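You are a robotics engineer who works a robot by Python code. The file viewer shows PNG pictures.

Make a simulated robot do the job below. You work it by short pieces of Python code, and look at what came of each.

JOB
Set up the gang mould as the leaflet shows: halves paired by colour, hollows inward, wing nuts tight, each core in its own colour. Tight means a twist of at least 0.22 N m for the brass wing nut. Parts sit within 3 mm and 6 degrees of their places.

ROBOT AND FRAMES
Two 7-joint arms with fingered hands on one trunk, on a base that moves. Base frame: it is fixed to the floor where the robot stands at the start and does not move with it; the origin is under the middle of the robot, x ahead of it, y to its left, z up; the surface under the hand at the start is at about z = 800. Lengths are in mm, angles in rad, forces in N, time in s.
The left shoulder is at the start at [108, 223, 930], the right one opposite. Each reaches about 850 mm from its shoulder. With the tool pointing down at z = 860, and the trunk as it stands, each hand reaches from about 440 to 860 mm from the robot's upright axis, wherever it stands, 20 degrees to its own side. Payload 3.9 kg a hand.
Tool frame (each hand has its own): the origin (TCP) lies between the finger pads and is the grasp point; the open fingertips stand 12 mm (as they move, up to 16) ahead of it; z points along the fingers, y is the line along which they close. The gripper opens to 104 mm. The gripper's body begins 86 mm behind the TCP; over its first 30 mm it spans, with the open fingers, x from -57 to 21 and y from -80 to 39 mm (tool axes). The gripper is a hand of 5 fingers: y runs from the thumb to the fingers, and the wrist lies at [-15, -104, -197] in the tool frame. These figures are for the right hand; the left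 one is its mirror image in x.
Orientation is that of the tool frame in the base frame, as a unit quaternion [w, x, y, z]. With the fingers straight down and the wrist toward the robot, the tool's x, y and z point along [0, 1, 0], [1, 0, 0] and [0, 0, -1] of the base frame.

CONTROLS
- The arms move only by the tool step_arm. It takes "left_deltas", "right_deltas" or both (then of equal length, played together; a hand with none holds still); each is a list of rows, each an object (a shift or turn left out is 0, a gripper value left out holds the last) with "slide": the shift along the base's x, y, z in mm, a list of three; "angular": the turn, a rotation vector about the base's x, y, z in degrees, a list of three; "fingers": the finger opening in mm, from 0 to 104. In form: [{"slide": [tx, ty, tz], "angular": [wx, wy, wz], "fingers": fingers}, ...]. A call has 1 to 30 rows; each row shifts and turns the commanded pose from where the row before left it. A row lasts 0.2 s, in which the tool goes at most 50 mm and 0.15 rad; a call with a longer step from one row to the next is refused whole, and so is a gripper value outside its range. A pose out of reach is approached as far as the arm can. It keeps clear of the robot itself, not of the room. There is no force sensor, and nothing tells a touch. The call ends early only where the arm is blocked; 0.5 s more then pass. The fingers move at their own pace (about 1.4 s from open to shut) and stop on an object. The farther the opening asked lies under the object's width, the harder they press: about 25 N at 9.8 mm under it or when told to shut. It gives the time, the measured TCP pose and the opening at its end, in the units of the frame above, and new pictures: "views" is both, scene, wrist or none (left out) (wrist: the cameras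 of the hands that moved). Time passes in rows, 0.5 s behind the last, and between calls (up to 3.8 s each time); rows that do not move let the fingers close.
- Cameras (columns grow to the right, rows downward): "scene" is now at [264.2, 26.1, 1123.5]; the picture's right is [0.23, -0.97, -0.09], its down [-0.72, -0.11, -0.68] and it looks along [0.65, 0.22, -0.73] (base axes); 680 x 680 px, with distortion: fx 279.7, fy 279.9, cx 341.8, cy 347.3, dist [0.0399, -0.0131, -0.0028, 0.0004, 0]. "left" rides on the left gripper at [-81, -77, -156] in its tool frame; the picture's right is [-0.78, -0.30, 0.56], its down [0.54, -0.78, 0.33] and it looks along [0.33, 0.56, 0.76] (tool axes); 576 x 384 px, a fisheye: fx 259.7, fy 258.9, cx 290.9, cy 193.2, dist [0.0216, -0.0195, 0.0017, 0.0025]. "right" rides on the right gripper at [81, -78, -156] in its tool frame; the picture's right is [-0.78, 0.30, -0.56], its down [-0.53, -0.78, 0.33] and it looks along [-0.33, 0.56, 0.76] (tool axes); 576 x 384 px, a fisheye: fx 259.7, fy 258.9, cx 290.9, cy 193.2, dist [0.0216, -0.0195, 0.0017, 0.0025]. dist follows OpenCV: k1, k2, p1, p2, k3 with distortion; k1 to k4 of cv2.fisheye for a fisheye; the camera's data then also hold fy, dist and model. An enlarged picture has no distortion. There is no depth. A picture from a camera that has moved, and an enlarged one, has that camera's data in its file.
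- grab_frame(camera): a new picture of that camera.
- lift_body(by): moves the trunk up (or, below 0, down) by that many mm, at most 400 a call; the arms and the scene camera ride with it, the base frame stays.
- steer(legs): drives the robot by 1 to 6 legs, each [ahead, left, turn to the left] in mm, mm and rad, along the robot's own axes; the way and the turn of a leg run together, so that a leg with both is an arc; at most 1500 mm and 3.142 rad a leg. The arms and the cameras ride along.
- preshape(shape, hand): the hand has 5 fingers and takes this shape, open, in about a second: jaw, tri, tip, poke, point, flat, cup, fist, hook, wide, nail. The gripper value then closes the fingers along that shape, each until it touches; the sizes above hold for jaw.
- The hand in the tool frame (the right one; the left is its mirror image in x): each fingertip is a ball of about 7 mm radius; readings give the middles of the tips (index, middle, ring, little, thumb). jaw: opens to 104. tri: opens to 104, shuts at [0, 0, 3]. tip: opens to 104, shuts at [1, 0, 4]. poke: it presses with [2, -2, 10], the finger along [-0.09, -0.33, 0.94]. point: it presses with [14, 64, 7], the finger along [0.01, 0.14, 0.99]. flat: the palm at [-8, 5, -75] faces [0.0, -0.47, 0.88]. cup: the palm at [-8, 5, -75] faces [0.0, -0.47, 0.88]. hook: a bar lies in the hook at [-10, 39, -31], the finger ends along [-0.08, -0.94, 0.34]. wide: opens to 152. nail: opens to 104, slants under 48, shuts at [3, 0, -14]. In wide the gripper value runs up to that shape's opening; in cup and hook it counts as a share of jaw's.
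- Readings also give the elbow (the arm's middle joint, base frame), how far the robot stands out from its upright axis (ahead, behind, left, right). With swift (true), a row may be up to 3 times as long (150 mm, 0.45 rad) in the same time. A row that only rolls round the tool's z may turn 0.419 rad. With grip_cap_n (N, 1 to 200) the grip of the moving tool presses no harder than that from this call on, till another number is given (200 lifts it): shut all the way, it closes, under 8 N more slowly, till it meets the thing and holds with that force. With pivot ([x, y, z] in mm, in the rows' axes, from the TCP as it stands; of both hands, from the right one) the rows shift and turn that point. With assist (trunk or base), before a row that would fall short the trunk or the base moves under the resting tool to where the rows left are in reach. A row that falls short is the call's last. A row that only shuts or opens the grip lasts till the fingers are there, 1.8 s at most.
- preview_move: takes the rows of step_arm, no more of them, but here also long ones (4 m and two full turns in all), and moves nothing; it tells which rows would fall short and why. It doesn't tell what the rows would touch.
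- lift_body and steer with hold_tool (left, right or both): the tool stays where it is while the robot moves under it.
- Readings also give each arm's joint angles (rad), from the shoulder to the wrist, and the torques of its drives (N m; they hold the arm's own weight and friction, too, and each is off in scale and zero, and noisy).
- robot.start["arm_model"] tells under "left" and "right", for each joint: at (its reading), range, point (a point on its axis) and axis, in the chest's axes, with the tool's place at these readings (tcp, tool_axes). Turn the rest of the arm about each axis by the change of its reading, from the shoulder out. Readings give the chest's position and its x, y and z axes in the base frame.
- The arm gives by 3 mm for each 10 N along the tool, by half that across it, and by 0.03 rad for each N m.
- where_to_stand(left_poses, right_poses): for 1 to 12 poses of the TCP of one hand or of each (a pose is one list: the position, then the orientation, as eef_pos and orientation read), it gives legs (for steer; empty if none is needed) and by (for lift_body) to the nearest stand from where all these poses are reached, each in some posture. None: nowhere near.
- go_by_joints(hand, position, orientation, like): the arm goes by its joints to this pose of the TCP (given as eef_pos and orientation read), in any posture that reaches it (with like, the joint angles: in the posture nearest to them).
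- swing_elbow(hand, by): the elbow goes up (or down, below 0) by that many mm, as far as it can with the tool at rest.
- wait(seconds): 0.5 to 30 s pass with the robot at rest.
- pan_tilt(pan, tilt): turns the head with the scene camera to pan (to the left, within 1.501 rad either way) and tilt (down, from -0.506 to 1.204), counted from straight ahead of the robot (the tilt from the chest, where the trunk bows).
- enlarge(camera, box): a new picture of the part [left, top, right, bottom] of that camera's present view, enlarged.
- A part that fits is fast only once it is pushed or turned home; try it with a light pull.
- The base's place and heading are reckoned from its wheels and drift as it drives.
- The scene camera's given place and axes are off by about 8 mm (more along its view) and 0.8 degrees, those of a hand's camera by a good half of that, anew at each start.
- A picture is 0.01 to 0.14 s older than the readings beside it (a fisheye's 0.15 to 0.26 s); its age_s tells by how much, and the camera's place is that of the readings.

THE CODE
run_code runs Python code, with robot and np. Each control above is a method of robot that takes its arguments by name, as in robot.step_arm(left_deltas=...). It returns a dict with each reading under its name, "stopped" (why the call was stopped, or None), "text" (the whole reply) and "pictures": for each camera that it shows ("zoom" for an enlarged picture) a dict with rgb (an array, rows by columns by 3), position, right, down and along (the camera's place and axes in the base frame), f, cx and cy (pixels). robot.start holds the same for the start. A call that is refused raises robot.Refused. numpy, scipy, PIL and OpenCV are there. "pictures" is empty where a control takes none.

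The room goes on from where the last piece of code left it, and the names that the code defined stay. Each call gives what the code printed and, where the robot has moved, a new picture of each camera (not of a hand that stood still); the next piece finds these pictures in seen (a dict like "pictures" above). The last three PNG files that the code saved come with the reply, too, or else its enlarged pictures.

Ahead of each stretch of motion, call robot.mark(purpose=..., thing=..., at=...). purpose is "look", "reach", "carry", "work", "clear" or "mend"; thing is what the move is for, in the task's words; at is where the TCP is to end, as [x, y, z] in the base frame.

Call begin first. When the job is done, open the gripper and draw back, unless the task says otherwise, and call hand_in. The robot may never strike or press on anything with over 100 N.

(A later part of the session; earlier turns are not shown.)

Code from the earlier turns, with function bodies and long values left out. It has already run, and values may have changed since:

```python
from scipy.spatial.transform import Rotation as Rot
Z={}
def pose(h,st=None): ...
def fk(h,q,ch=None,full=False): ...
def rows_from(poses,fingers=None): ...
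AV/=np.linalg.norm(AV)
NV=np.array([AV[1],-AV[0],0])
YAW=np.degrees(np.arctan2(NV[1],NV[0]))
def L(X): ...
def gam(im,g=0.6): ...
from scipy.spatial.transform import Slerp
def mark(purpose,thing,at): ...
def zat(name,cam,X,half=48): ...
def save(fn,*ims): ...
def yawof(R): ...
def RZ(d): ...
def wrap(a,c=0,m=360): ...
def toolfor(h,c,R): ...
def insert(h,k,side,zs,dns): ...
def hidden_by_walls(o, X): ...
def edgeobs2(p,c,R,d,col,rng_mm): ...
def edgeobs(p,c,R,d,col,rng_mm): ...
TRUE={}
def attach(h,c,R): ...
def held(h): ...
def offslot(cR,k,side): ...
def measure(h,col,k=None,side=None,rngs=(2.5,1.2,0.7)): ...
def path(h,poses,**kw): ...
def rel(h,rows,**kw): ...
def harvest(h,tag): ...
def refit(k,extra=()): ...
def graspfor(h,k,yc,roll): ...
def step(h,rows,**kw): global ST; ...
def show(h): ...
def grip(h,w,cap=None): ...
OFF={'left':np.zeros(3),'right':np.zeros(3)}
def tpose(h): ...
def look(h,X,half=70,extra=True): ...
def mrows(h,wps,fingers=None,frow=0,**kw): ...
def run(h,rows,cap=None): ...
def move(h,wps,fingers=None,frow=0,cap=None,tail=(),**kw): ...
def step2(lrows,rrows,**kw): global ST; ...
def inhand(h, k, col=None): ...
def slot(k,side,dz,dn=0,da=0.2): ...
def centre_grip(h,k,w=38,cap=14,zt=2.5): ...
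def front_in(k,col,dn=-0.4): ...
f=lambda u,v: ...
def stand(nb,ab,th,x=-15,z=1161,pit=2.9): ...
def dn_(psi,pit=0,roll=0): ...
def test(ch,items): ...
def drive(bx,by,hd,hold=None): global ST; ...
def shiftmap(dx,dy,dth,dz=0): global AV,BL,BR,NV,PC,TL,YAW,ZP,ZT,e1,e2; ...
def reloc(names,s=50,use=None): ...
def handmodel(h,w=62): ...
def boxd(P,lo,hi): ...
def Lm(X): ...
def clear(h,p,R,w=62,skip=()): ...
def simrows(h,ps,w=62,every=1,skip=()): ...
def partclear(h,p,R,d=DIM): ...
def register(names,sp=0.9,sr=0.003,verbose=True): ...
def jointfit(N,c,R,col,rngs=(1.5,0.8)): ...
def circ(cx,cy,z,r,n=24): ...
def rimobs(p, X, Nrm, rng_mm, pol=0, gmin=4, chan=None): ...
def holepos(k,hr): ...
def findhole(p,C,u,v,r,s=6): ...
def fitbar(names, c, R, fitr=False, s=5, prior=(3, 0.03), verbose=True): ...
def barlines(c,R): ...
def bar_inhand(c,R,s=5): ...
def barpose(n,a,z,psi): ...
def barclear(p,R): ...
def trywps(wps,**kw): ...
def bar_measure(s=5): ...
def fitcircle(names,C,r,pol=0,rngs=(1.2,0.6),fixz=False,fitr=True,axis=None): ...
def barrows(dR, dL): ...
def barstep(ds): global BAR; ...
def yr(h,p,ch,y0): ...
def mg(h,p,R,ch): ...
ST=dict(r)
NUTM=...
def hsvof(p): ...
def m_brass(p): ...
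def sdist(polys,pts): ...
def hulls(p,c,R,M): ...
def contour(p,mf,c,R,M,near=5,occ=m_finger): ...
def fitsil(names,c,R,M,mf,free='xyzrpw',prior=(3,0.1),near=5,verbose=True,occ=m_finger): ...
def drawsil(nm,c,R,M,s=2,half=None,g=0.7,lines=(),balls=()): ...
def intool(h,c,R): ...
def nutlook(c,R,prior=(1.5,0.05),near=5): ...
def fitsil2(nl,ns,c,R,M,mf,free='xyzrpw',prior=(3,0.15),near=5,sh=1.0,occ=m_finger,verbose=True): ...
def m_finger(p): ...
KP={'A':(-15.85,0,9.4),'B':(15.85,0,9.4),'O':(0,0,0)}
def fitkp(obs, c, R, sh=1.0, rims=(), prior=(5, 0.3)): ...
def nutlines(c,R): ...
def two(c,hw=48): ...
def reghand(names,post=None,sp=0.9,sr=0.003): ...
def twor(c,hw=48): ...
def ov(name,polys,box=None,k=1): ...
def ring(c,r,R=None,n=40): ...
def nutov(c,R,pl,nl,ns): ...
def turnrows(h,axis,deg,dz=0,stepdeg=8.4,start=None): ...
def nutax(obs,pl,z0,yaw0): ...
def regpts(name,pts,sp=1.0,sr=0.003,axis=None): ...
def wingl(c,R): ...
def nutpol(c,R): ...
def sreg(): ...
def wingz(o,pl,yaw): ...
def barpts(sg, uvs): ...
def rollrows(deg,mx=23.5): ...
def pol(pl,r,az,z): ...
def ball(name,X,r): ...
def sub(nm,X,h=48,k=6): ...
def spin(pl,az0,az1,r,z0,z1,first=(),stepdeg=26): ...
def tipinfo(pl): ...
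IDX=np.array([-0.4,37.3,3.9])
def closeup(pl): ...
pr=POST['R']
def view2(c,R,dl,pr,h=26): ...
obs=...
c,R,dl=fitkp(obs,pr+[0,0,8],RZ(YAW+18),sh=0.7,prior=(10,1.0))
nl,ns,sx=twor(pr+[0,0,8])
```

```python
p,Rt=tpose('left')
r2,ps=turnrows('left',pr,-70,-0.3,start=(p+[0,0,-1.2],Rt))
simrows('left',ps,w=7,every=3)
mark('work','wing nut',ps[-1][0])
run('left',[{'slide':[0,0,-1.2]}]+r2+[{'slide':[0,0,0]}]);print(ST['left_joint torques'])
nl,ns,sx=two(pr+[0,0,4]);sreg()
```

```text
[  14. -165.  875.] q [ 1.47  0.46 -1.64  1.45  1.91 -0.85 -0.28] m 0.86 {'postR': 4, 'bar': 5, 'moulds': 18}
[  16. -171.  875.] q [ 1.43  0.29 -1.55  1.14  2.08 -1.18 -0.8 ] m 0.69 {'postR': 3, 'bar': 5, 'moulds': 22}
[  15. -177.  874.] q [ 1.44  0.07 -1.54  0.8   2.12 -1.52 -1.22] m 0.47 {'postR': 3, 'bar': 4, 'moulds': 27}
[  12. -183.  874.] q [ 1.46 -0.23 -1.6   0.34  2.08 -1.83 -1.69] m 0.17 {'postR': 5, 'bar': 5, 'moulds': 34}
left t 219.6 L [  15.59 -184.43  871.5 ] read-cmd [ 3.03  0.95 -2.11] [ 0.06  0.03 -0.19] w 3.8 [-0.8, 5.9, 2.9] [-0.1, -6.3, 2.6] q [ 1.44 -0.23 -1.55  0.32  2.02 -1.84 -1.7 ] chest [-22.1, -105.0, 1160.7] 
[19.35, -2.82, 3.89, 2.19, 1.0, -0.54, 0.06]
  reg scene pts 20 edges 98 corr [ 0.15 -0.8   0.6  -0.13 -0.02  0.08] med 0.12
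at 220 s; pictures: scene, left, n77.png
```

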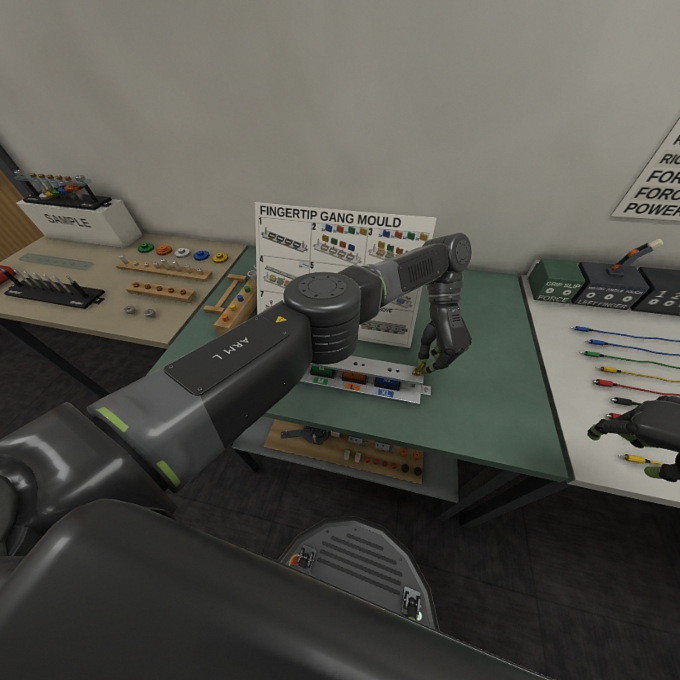

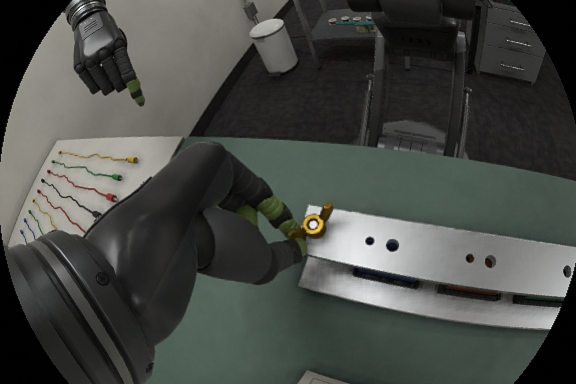

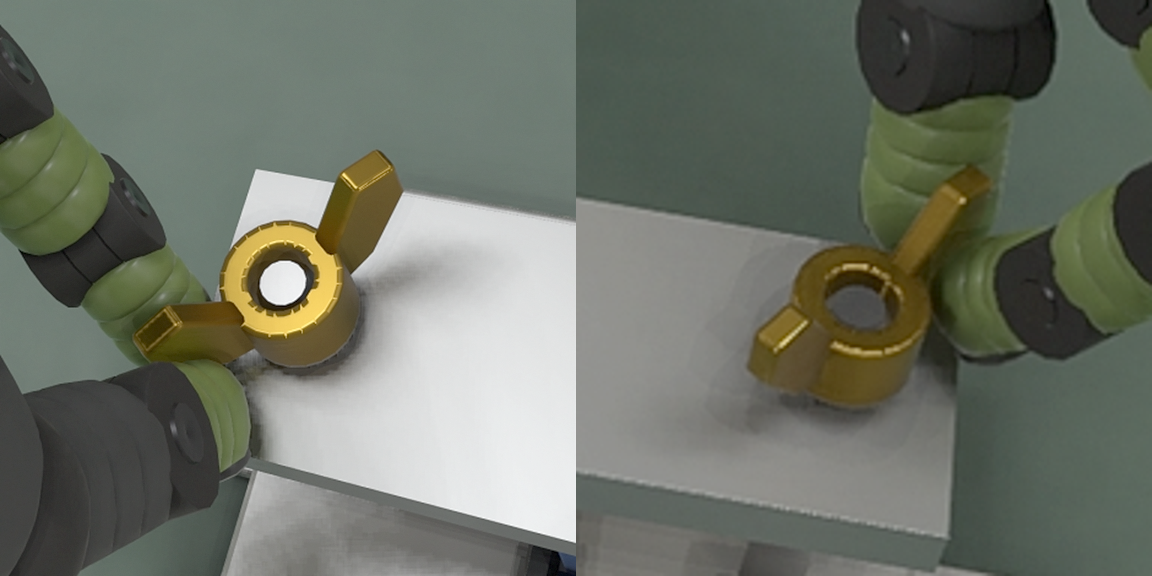

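```python
obs=[(nl,365,168,KP['A']),(nl,157,329,KP['B']),(nl,280,281,KP['O']),sx(966,186)+(KP['B'],),sx(782,329)+(KP['A'],),sx(863,295)+(KP['O'],)]
nutax(obs[3:],pr,873,-32)
TRUE.pop('left',None);OFF['left']=np.array([0.0,1.0,-0.5])
p,Rt=tpose('left');i0=p+Rt.apply(IDX);print(L(i0)-L(pr))
R2=dn_(-75);sl=Slerp([0,1],Rot.concatenate([Rt,R2]))
d=L(i0)-L(pr);az=np.degrees(np.arctan2(d[1],d[0]));r0=np.hypot(d[0],d[1])
ps=[(p,Rt)]
for t in np.linspace(0,1,10)[1:]:
    X=pol(pr,r0+(19-r0)*t,az+(-128-az)*t,i0[2]+(876.5-i0[2])*min(1,2.5*t));ps.append((X-sl(t).apply(IDX),sl(t)))
for a,z in zip(np.linspace(-152,-152-400,17),np.linspace(876.5,875.3,17)): ps.append((pol(pr,15.3,a,z)-R2.apply(IDX),R2))
rows=[{'fingers':58.0}]+rows_from(ps)
print(max(np.linalg.norm(r.get('angular',[0])) for r in rows),len(rows))
simrows('left',ps[:11],w=58,every=2)
```

```text
hub top z 873.87 yaw -37.9 res [ 0.6 -0.8  0.6 -0.8 -0.4  1.9]
[-17.79 -34.42  -2.92]
7.637873779019883 27
[  13. -185.  873.] q [ 1.44 -0.22 -1.54  0.35  2.02 -1.83 -1.69] m 0.17 {'bar': 15, 'postR': 25, 'moulds': 30}
[   7. -173.  878.] q [ 1.43  0.1  -1.5   0.91  2.04 -1.55 -1.28] m 0.46 {'bar': 11, 'postR': 20, 'moulds': 20}
[  -1. -164.  882.] q [ 1.42  0.29 -1.5   1.24  1.98 -1.29 -0.97] m 0.69 {'bar': 13, 'postR': 16, 'moulds': 22}
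[  -9. -157.  882.] q [ 1.44  0.44 -1.55  1.51  1.84 -1.05 -0.64] m 0.84 {'bar': 11, 'postR': 12, 'moulds': 21}
[ -17. -152.  881.] q [ 1.48  0.54 -1.63  1.73  1.58 -0.84 -0.21] m 0.78 {'postR': 7, 'bar': 11, 'moulds': 20}
[ -23. -143.  880.] q [ 1.5   0.59 -1.68  1.85  1.39 -0.78  0.06] m 0.67 {'postR': 3, 'bar': 10, 'moulds': 22}
at 220 s; pictures: none, as the robot has not moved
```

```python
ps=ps[:10]
for a,z in zip(np.linspace(-152,-470,14),np.linspace(876.5,875.5,14)): ps.append((pol(pr,15.3,a,z)-R2.apply(IDX),R2))
rows=[{'fingers':58.0}]+rows_from(ps)
mark('work','wing nut',ps[-1][0]);run('left',rows);print(ST['left_joint torques'])
nl,ns,sx=twor(pr+[0,0,2]);tipinfo(pr);closeup(pr)
```

```text
left t 226.3 L [ -14.1  -150.36  878.9 ] read-cmd [ 0.31  1.04 -1.  ] [ 0.01 -0.23 -0.28] w 61.8 [-0.1, 39.5, 4.1] [-0.1, -36.0, 3.0] q [ 1.58  0.55 -1.77  1.8   1.45 -0.71  0.05] chest [-22.6, -103.8, 1159.1] 
[14.99, -0.24, 9.82, 2.16, 0.37, 0.45, -0.06]
  reghand pts 2 holes 0 [ 1.18  0.15 -0.39  0.14 -0.37  0.23] med 0.14
  reg scene pts 22 edges 69 corr [ 0.28 -0.78  0.52 -0.11 -0.05  0.17] med 0.19
tip r 17.6 az -104.7 z 874.7 OFF [ 0.01  0.45 -1.11]
l78b [188 192]
s78b [299 293]
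at 227 s; pictures: scene, left, n78.png, v.png
```

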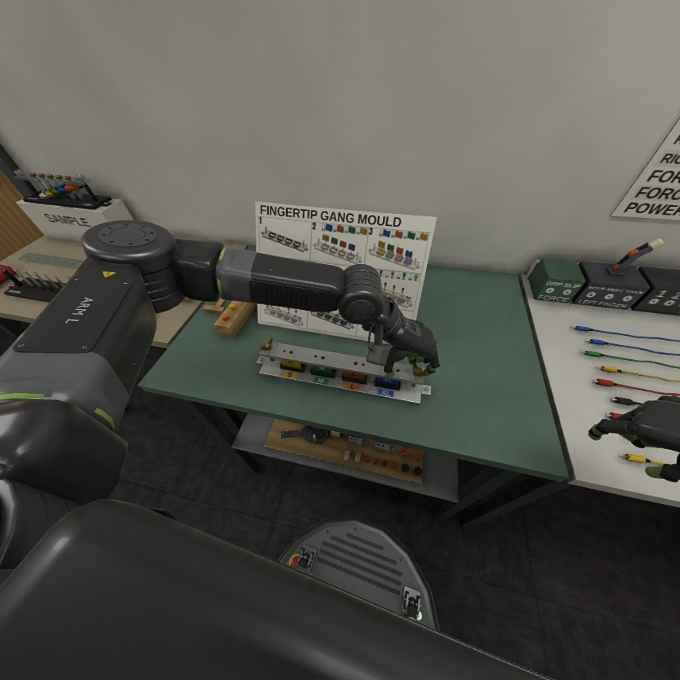

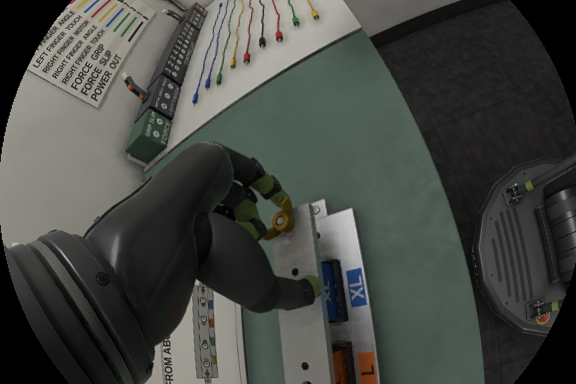

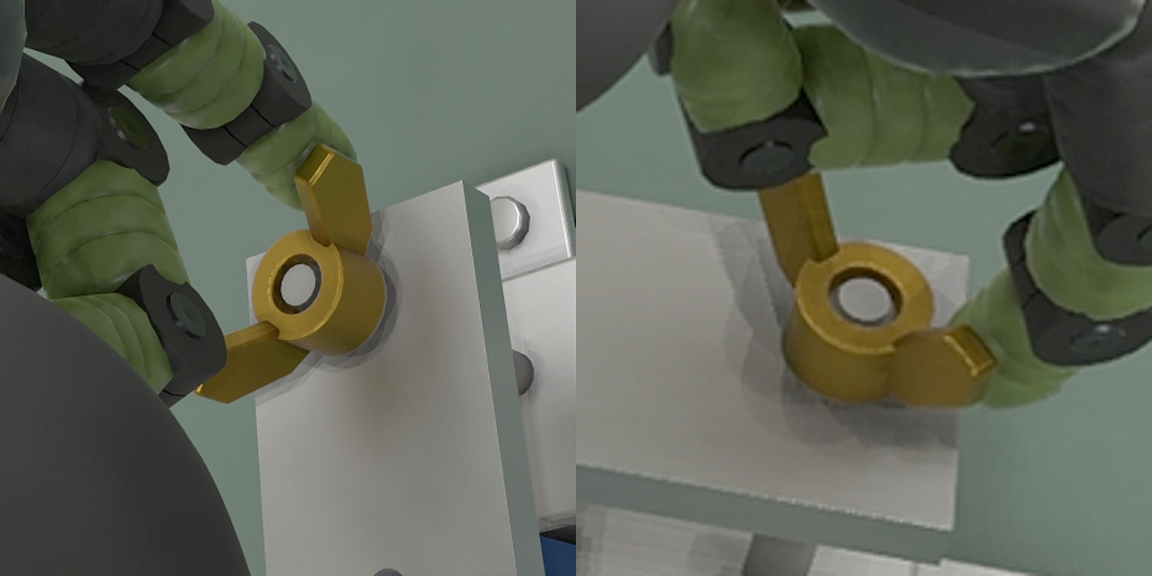

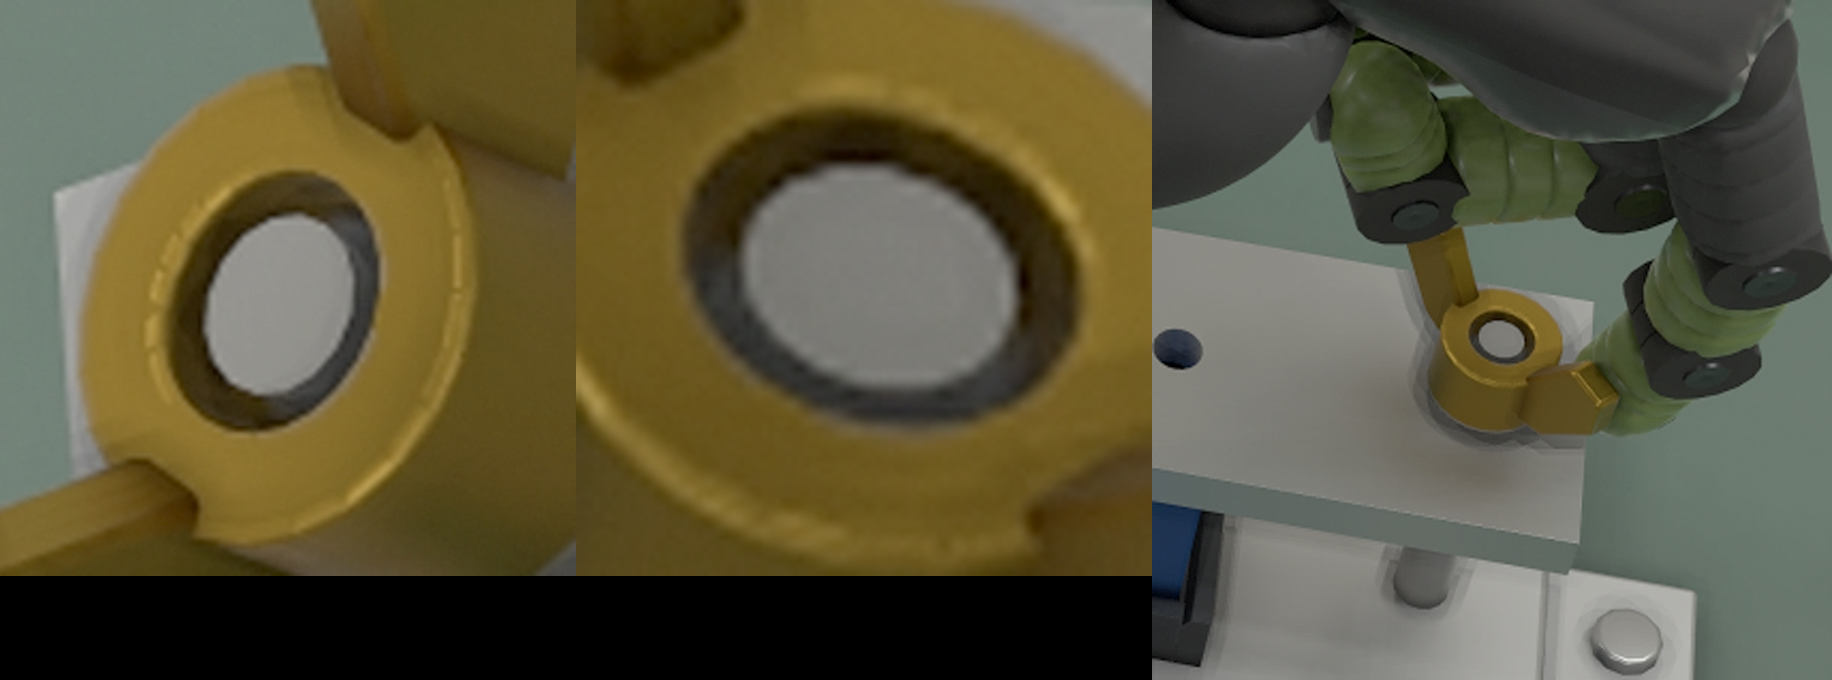

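```python
for i in range(3):
    r=robot.grab_frame(camera='left');print([k for k in r][:40] if i==0 else '',r.get('left_joint torques'),r.get('time_s'))
nutax([sx(965,352)+(KP['A'],),sx(866,297)+(KP['O'],)],pr,872.5,43)
```

```text
['stopped', 'text', 'taken', 'pictures'] None None
 None None
 None None
hub top z 873.19 yaw 39.8 res [-0.1 -0.1 -0.1  0.1]
at 227 s; pictures: none, as the robot has not moved
```

```python
TRUE.pop('left',None);OFF['left']=np.array([0.0,0.7,-0.8])
rows,e=spin(pr,-110,-110-1115,15.3,875.5,872.0)
print(len(rows))
mark('work','wing nut',e)
# one flowing call per 30 rows
step('left',rows);show('left');print(ST['left_joint torques'])
nl,ns,sx=twor(pr+[0,0,2]);tipinfo(pr);closeup(pr)
```

```text
43
left t 236.9 L [ -17.48 -143.28  875.8 ] read-cmd [ 4.4   1.62 -0.9 ] [-0.1  -0.35 -0.16] w 63.0 [0.5, 41.6, 4.0] [-0.1, -36.0, 3.0] q [ 1.58  0.57 -1.8   1.83  1.43 -0.69  0.06] chest [-22.6, -101.8, 1161.1] 
[14.79, 0.63, 8.53, 3.46, 0.43, 0.09, 0.0]
  reghand pts 2 holes 0 [ 0.28  1.09 -0.63  0.88 -0.08  0.07] med 0.24
  reg scene pts 24 edges 62 corr [ 0.33 -0.85  0.45 -0.11 -0.06  0.15] med 0.22
tip r 13.4 az -123.2 z 871.3 OFF [ 3.48  1.7  -1.53]
l79b [191 187]
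s79b [293 290]
at 238 s; pictures: scene, left, n79.png, v.png
```

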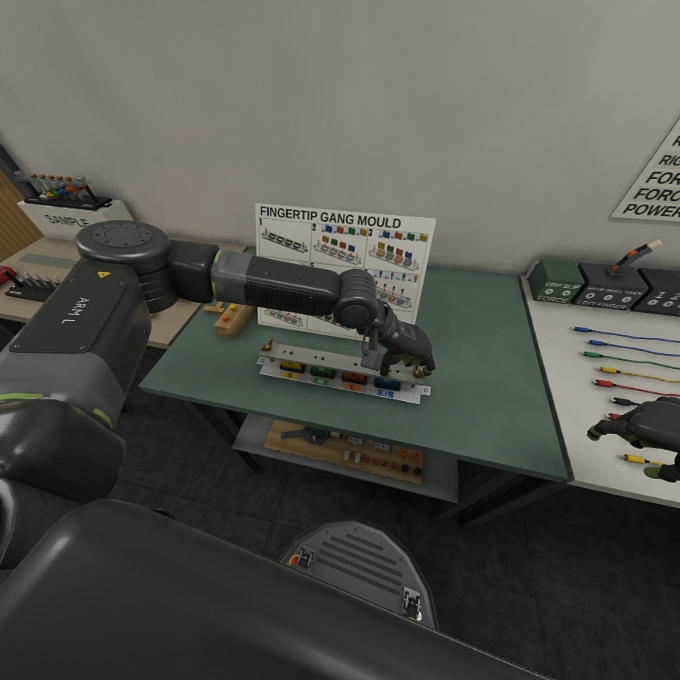

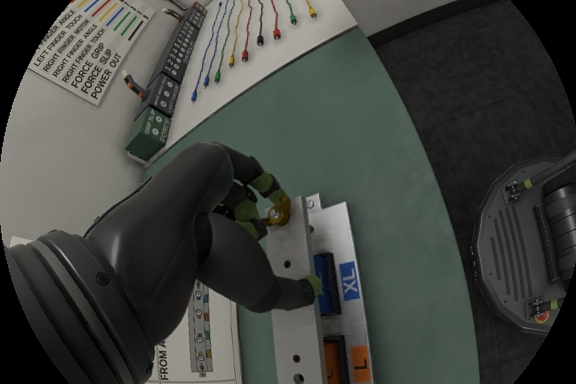

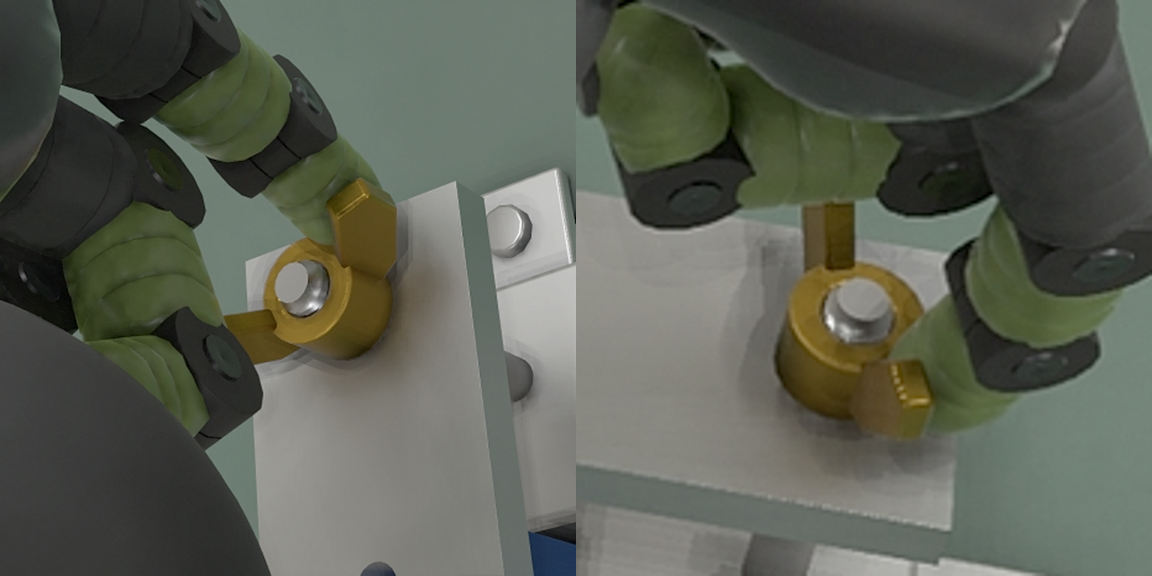

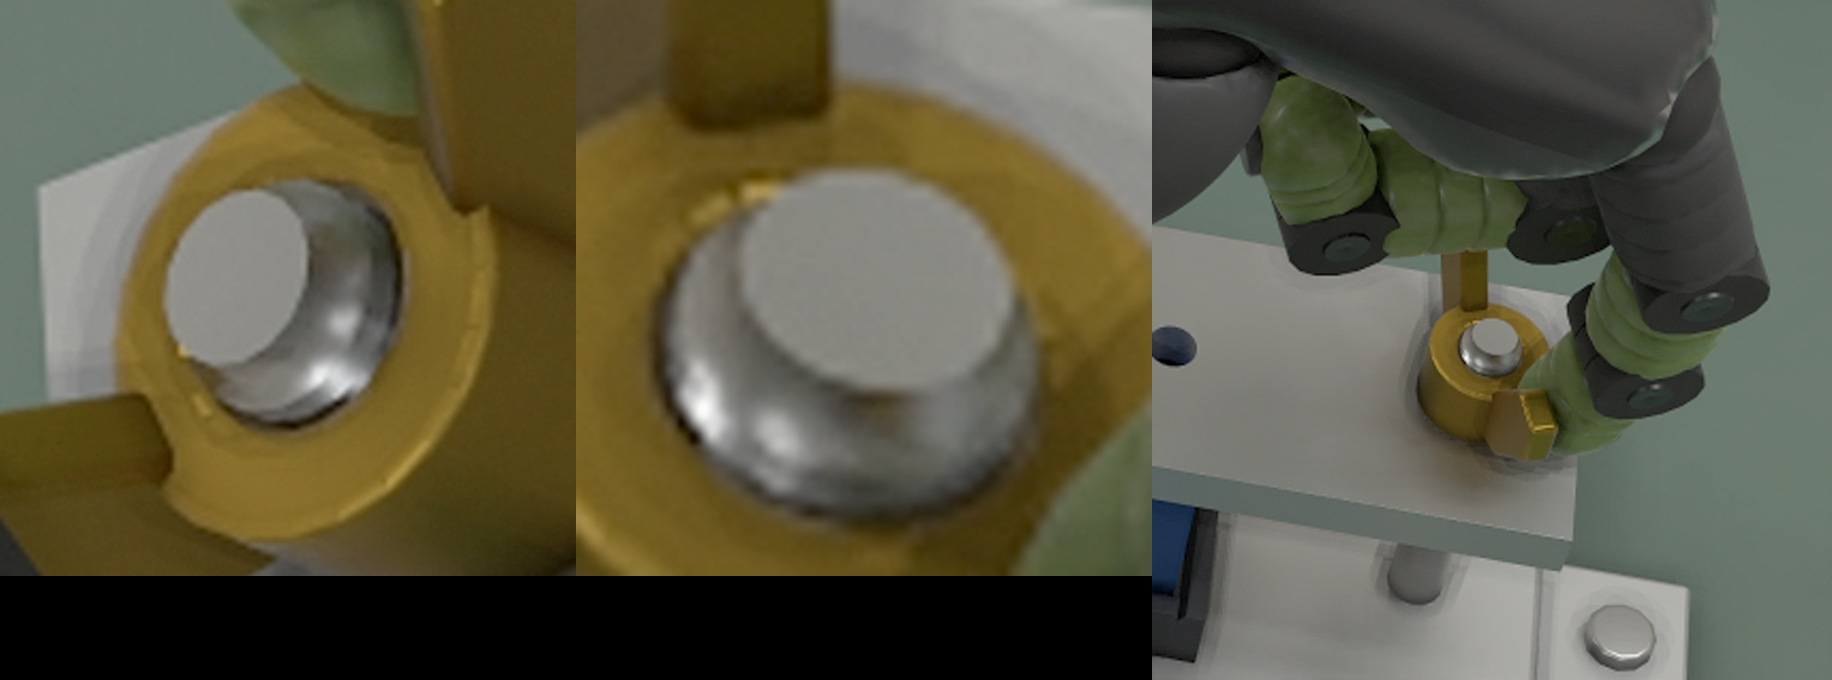

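```python
def jac(h,X=None,q=None):
    q=np.array(ST[h+'_joint angles']) if q is None else q
    p,Rt,pts,axs=fk(h,q,full=True);X=p if X is None else p+Rt@X
    return np.cross(axs,(X-pts)/1000),axs
Jv,Jw=jac('left',IDX)
B=np.c_[NV,AV,[0,0,1]]
print((Jv@B).round(3));print((Jw@B).round(2))
t0=np.array([14.99,-0.24,9.82,2.16,0.37,0.45,-0.06]);t1=np.array(ST['left_joint torques'])
sg=np.array([0.7,0.7,0.6,0.5,0.2,0.2,0.07])
F=np.linalg.lstsq(Jv@B/sg[:,None],(t1-t0)/sg,rcond=None)[0];print('force by hand on nut (n,a,z)',F,'res',(t1-t0)-Jv@B@F)
nutax([sx(910,383)+(KP['A'],),sx(857,308)+(KP['O'],)],pr,869,14)
```

```text
[[ 0.29 -0.02  0.43]
 [ 0.29  0.41 -0.01]
 [ 0.14 -0.24  0.44]
 [-0.47 -0.14  0.04]
 [-0.16 -0.04  0.01]
 [ 0.04 -0.2   0.14]
 [-0.   -0.01  0.01]]
[[-0.08 -1.   -0.  ]
 [ 0.04 -0.01  1.  ]
 [-0.88 -0.47  0.03]
 [-0.14  0.21 -0.97]
 [-0.21  0.95  0.23]
 [-0.98 -0.21 -0.04]
 [-0.16  0.58  0.8 ]]
force by hand on nut (n,a,z) [-2.23  2.36  0.55] res [ 0.26  0.54 -0.64  0.57 -0.21  0.11  0.08]
hub top z 870.17 yaw 18.1 res [-0.1 -1.2  0.7  1.4]
at 238 s; pictures: none, as the robot has not moved
```

```python
TRUE.pop('left',None);OFF['left']=np.array([0.8,0.7,-0.8])
p,Rt=tpose('left');R3=dn_(-118);pT=np.array([pr[0],pr[1],872.8])-R3.apply([-0.5,0,0])
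ps=[(p,Rt)];sl=Slerp([0,1],Rot.concatenate([Rt,R3]));i0=p+Rt.apply(IDX);i1=pT+R3.apply(IDX)
for t in np.array([0.12,0.3,0.48,0.66,0.84,1.0]):
    X=i0+(i1-i0)*min(1,t*1.15);ps.append((X-sl(t).apply(IDX),sl(t)))
print([(L(a+b.apply(IDX))-L(pr)).round() for a,b in ps],[(L(a+b.apply([0,-36,3]))-L(pr)).round() for a,b in ps])
mark('work','wing nut',pT)
run('left',rows_from(ps)+[{'fingers':3.0}],cap=20);TQ0=np.array(ST['left_joint torques']);print(TQ0)
nl,ns,sx=two(pr+[0,0,2]);sreg()
```

```text
[array([-12.,  -9.,  -0.]), array([-13., -12.,  -1.]), array([-14., -17.,  -1.]), array([-15., -22.,  -2.]), array([-16., -27.,  -3.]), array([-17., -32.,  -3.]), array([-17., -33.,  -3.])] [array([-30.,  62.,   1.]), array([-25.,  60.,   0.]), array([-16.,  56.,  -0.]), array([-7., 51., -1.]), array([ 1., 44., -2.]), array([10., 36., -2.]), array([17., 32., -2.])]
left t 241.6 L [  -0.23 -171.33  870.8 ] read-cmd [ 0.2   1.91 -2.8 ] [-0.18  0.18 -0.19] w 8.0 [-2.0, 10.6, 4.8] [-0.4, -14.4, 2.6] q [ 1.45  0.33 -1.6   1.32  2.03 -1.13 -1.15] chest [-23.4, -104.1, 1161.8] 
[17.57  0.19  9.89  1.23  0.47  0.17 -0.09]
  reg scene pts 22 edges 117 corr [ 0.14 -0.7   0.82 -0.11 -0.02  0.12] med 0.12
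at 242 s; pictures: scene, left, n80.png
```

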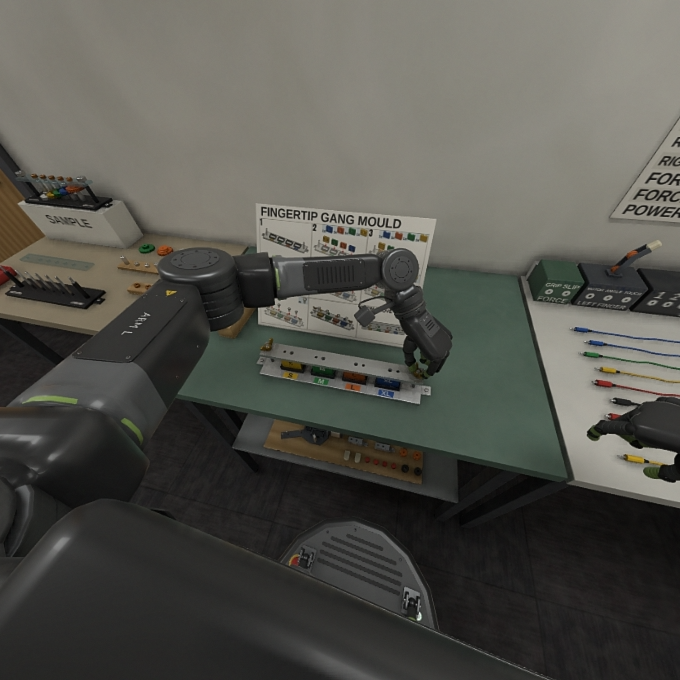

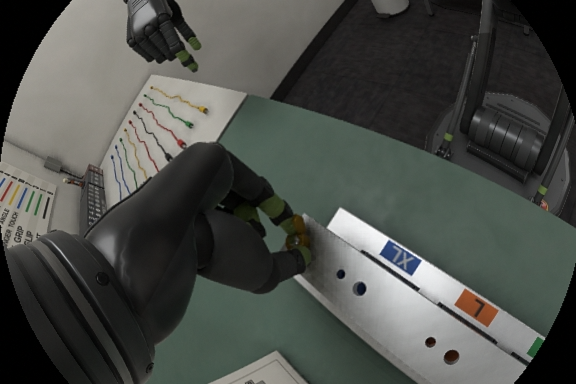

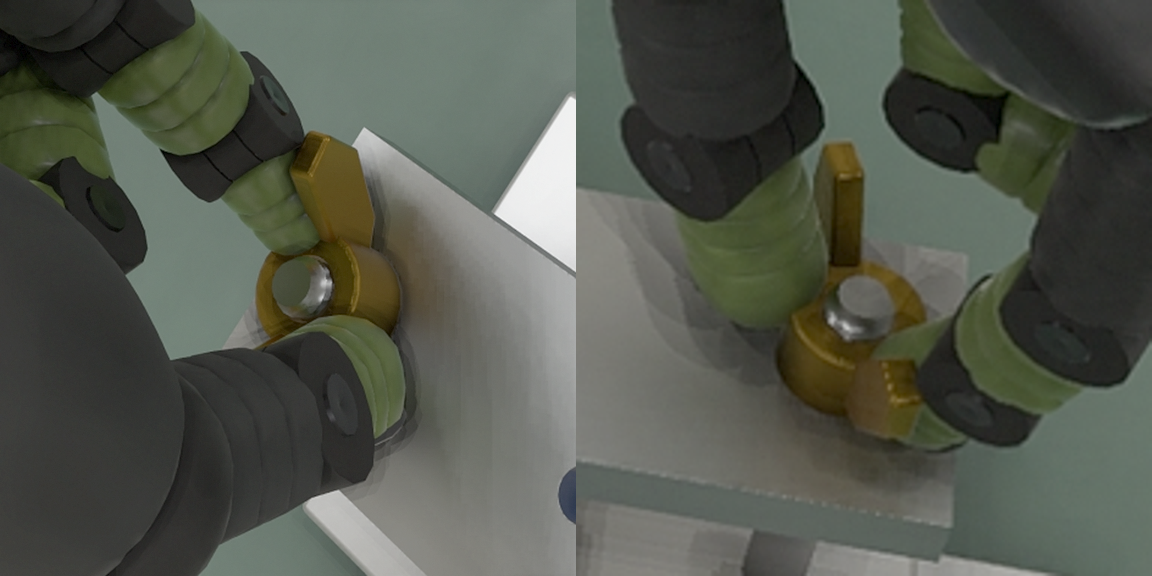

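```python
nutax([sx(841,158)+(KP['B'],),sx(903,384)+(KP['A'],)],pr,869,14)
LOG=[]
def twist(pl,deg,stepdeg=7.5):
    global nl,ns,sx
    r2,ps=turnrows('left',pl,deg,deg/360*1.25,stepdeg)
    run('left',r2+[{'slide':[0,0,0]}]);t=np.array(ST['left_joint torques']);print('torques',t,'d',t-TQ0)
    LOG.append((ST['time_s'],np.array(ST['left_joint angles']),t))
    print('psi',wrap(yawof(pose('left')[1])-YAW))
    nl,ns,sx=two(pl+[0,0,2]);sreg()
twist(pr,-30)
```

```text
hub top z 868.8 yaw 16.3 res [ 0.5  0.9  0.4 -0.6]
left t 243.1 L [   0.01 -170.89  870.9 ] read-cmd [ 0.7   2.47 -2.6 ] [-0.    0.41 -0.31] w 7.6 [-1.0, 10.2, 5.2] [-3.7, -12.1, 2.7] q [ 1.44  0.14 -1.55  1.02  2.07 -1.52 -1.67] chest [-22.4, -103.9, 1162.1] 
torques [19.44  0.96  8.8   1.49  0.57  0.1  -0.06] d [ 1.87  0.77 -1.09  0.26  0.1  -0.07  0.03]
psi 75.37245104836853
  reg scene pts 22 edges 114 corr [ 0.24 -0.8   0.73 -0.13 -0.02  0.03] med 0.12
at 243 s; pictures: scene, left, n81.png
```

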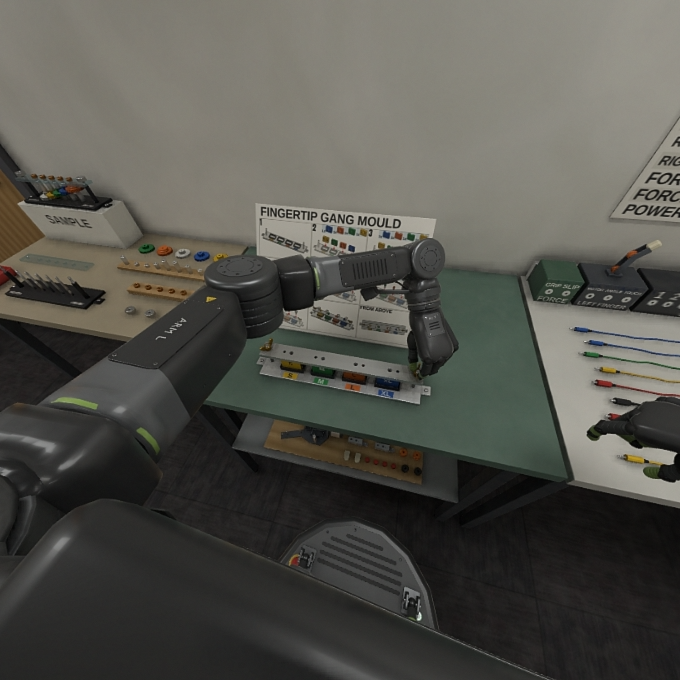

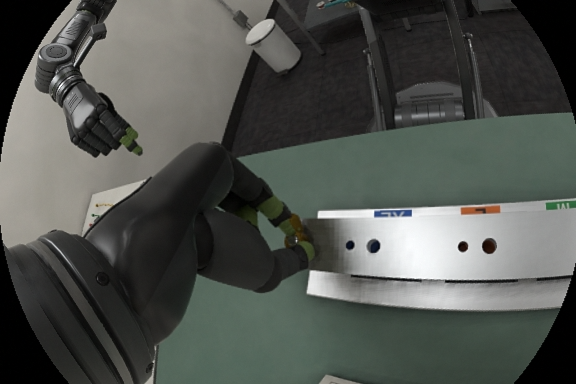

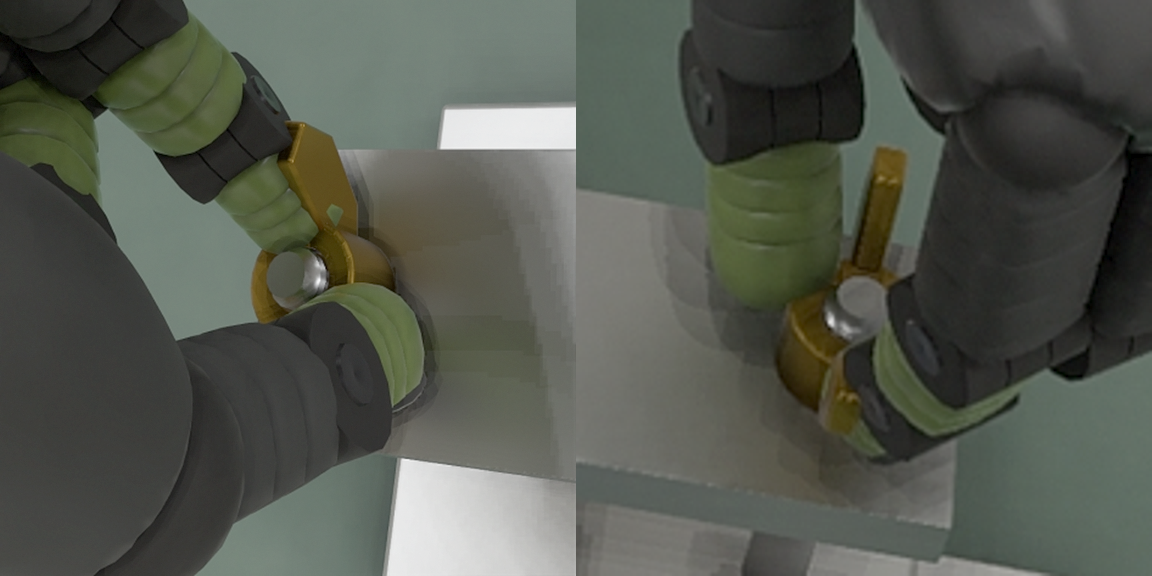

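```python
nutax([sx(890,165)+(KP['B'],),sx(861,295)+((0,0,3.5),)],pr,869,-4)
twist(pr,-30)
```

```text
hub top z 869.23 yaw -4.0 res [ 0.1 -0.5  0.8  0.8]
left t 244.6 L [   0.69 -175.44  872.2 ] read-cmd [ 0.96 -2.1  -1.19] [-0.31  0.34 -0.28] w 7.6 [-5.3, 8.8, 5.6] [-2.5, -12.6, 3.0] q [ 1.48 -0.06 -1.63  0.76  2.04 -1.81 -2.17] chest [-21.2, -106.0, 1160.2] 
torques [18.44  5.46  3.4  -0.71 -0.76 -1.81  0.18] d [ 0.87  5.27 -6.49 -1.94 -1.23 -1.98  0.27]
psi 105.34052236478249
  reg scene pts 19 edges 112 corr [ 0.29 -0.98  0.59 -0.14 -0.02  0.08] med 0.15
at 245 s; pictures: scene, left, n82.png
```

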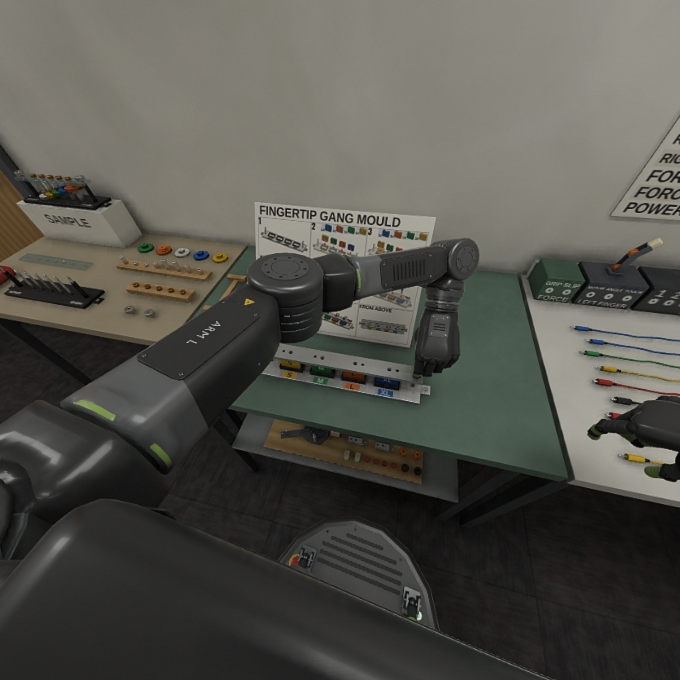

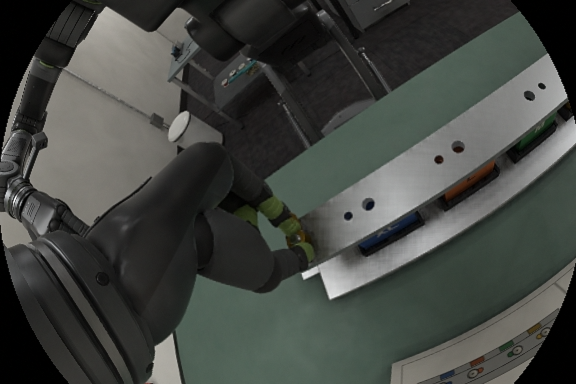

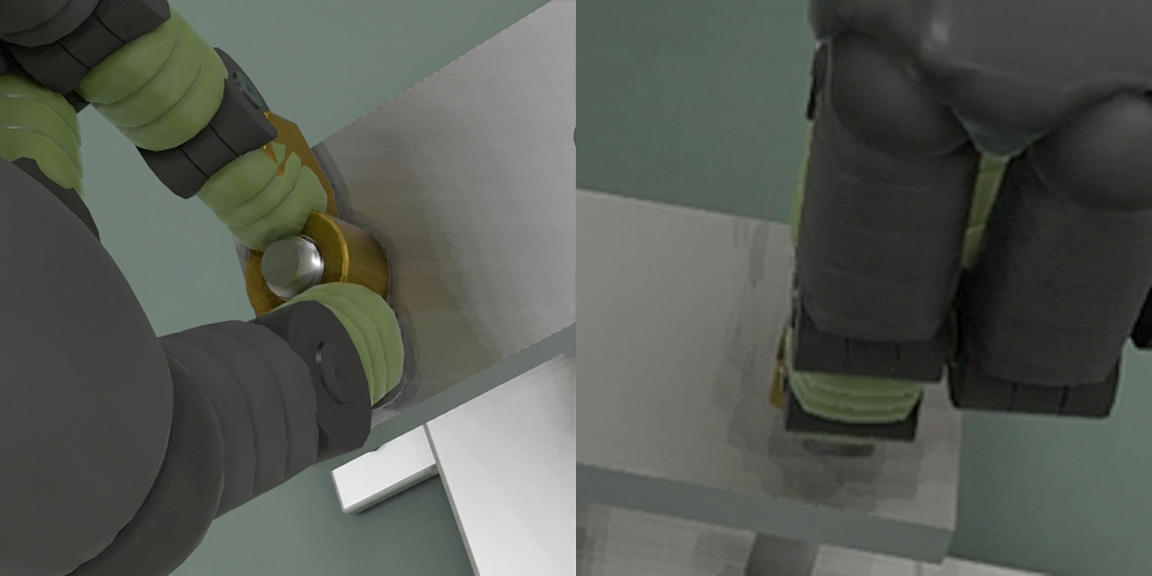

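```python
def wrench(pl,dt,sg=np.array([2.0,0.8,2.0,0.7,0.25,0.25,0.05]),z=868.0):
    q=np.array(ST['left_joint angles']);p,Rt,pts,axs=fk('left',q,full=True);pm,Rm=pose('left')
    X=np.array([pl[0],pl[1],z])+(p-pm)
    Jv=np.cross(axs,(X-pts)/1000)@B;Jw=axs@B
    A=np.c_[Jv,Jw[:,2]];Wt=A/sg[:,None]
    x=np.linalg.lstsq(Wt,dt/sg,rcond=None)[0];sd=np.sqrt(np.diag(np.linalg.inv(Wt.T@Wt)))
    print('F(n,a,z),Mz',x.round(3),'sd',sd.round(3),'res',(dt-A@x).round(2));print(A.round(3));return x
t=np.array(ST['left_joint torques'])
wrench(pr,t-np.array([20.0,0.3,7.0,0.8,0.3,0.1,-0.08]))
p,Rt=pose('left');ti=p+Rt.apply(ST['left_fingertips'][0]);th=p+Rt.apply(ST['left_fingertips'][4]);print(L(ti)-L(pr),L(th)-L(pr))
zat('l82b','left',pr,26);zat('s82b','scene',pr,16)
save('v.png',gam(Z['l82b']['rgb'],0.7),gam(Z['s82b']['rgb'],0.7))
```

```text
F(n,a,z),Mz [-0.58 10.11 -0.34 -0.14] sd [1.61 0.94 3.04 0.08] res [-0.99  0.92 -1.21 -0.52  0.27  0.04 -0.01]
[[ 0.29 -0.03  0.43 -0.  ]
 [ 0.28  0.45 -0.03  0.99]
 [-0.   -0.23  0.21  0.14]
 [-0.23 -0.12  0.02 -0.99]
 [-0.16 -0.14  0.07  0.14]
 [ 0.11 -0.18 -0.07  0.5 ]
 [-0.02  0.04  0.01  0.8 ]]
[-8.39  1.76 -5.58] [13.09 -0.38 -3.08]
at 245 s; pictures: v.png
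```

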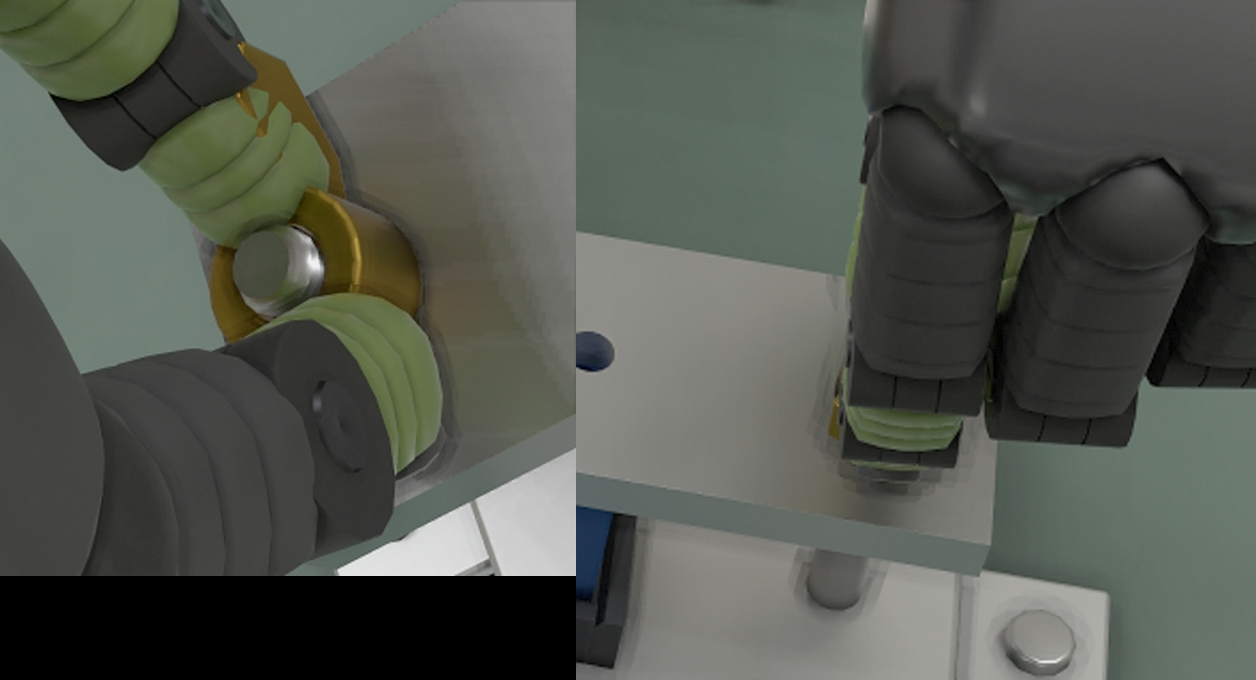

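```python
cn=np.array([pr[0],pr[1],868.7])
reghand(['l82b','l82']) if False else None
def both(cn,yaw,tips):
    R=RZ(YAW+yaw);out=[]
    for nm in ('l82b','s82b'):
        out.append(ov(nm,nutpol(cn,R)+[(ring(pr,3),(255,255,0))]+[(ball(nm,x,7),(255,0,0)) for x in tips]))
    return out
regpts('l82b',[(279,266,pr)],axis=None)
p,Rt=tpose('left');ti=p+Rt.apply(ST['left_fingertips'][0]);th=p+Rt.apply(ST['left_fingertips'][4]);print(L(ti)-L(pr),L(th)-L(pr))
save('v.png',*both(cn,-15,[ti,th]))
```

```text
regpts [-1.82  0.81 -0.12  0.48  1.05 -0.2 ] lag deg 0.0 res [0.1 0.2]
true [   2.11 -175.57  871.58] [ 2.34 -2.43 -1.81]
[-6.97  1.63 -6.22] [14.52 -0.5  -3.68]
at 245 s; pictures: v.png
```

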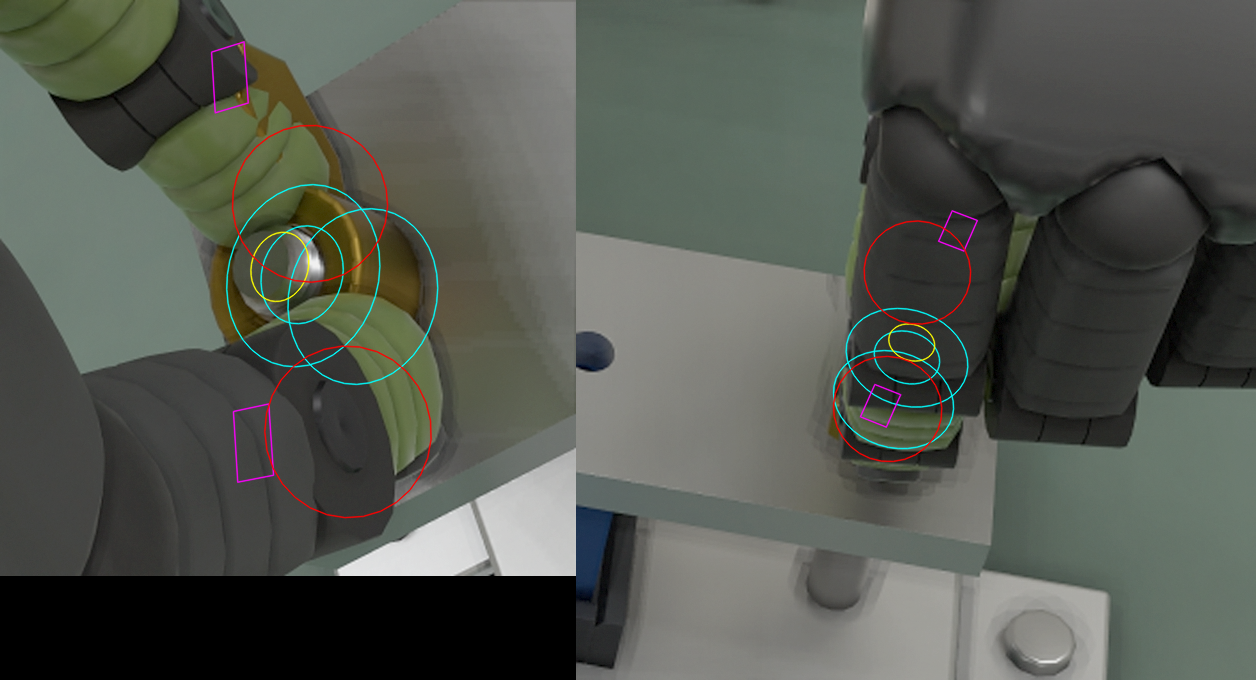

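```python
regpts('l82b',[(263,269,pr)],axis=None)
p,Rt=tpose('left');ti=p+Rt.apply(ST['left_fingertips'][0]);th=p+Rt.apply(ST['left_fingertips'][4]);print(L(ti)-L(pr),L(th)-L(pr))
def nutpol(c,R):
    out=[(ring(c,8,R),(0,255,255)),(ring(c-R.apply([0,0,10]),8,R),(0,255,255))]+wingl(c,R)
    for s in (1,-1):
        out.append((c+R.apply([[s*8,-s*1.75,0],[s*13,-s*1.75,9.4],[s*18.7,-s*1.75,9.4],[s*18.7,-s*1.75,2],[s*10,-s*1.75,-6],[s*8,-s*1.75,-6]]),(255,0,255)))
    return out
save('v.png',*both(cn,-24,[ti,th]))
print([len(m) for m in NUTM], NUTM[-1] if isinstance(NUTM,list) else '')
```

```text
regpts [-1.5   2.54 -0.45  1.51  0.87 -0.17] lag deg 0.0 res [0.3 0.2]
true [   2.27 -174.38  870.86] [ 2.68 -1.28 -2.53]
[-6.8   2.82 -6.93] [14.68  0.69 -4.38]
[128, 12, 12] [[ 6.5  -1.72  0.3 ]
 [ 6.5   1.72  0.3 ]
 [13.1  -1.72  9.4 ]
 [13.1   1.72  9.4 ]
 [18.7  -1.72  9.4 ]
 [18.7   1.72  9.4 ]
 [18.7  -1.72  2.1 ]
 [18.7   1.72  2.1 ]
 [ 8.5  -1.72 -8.5 ]
 [ 8.5   1.72 -8.5 ]
 [ 6.5  -1.72 -8.5 ]
 [ 6.5   1.72 -8.5 ]]
at 245 s; pictures: v.png
```

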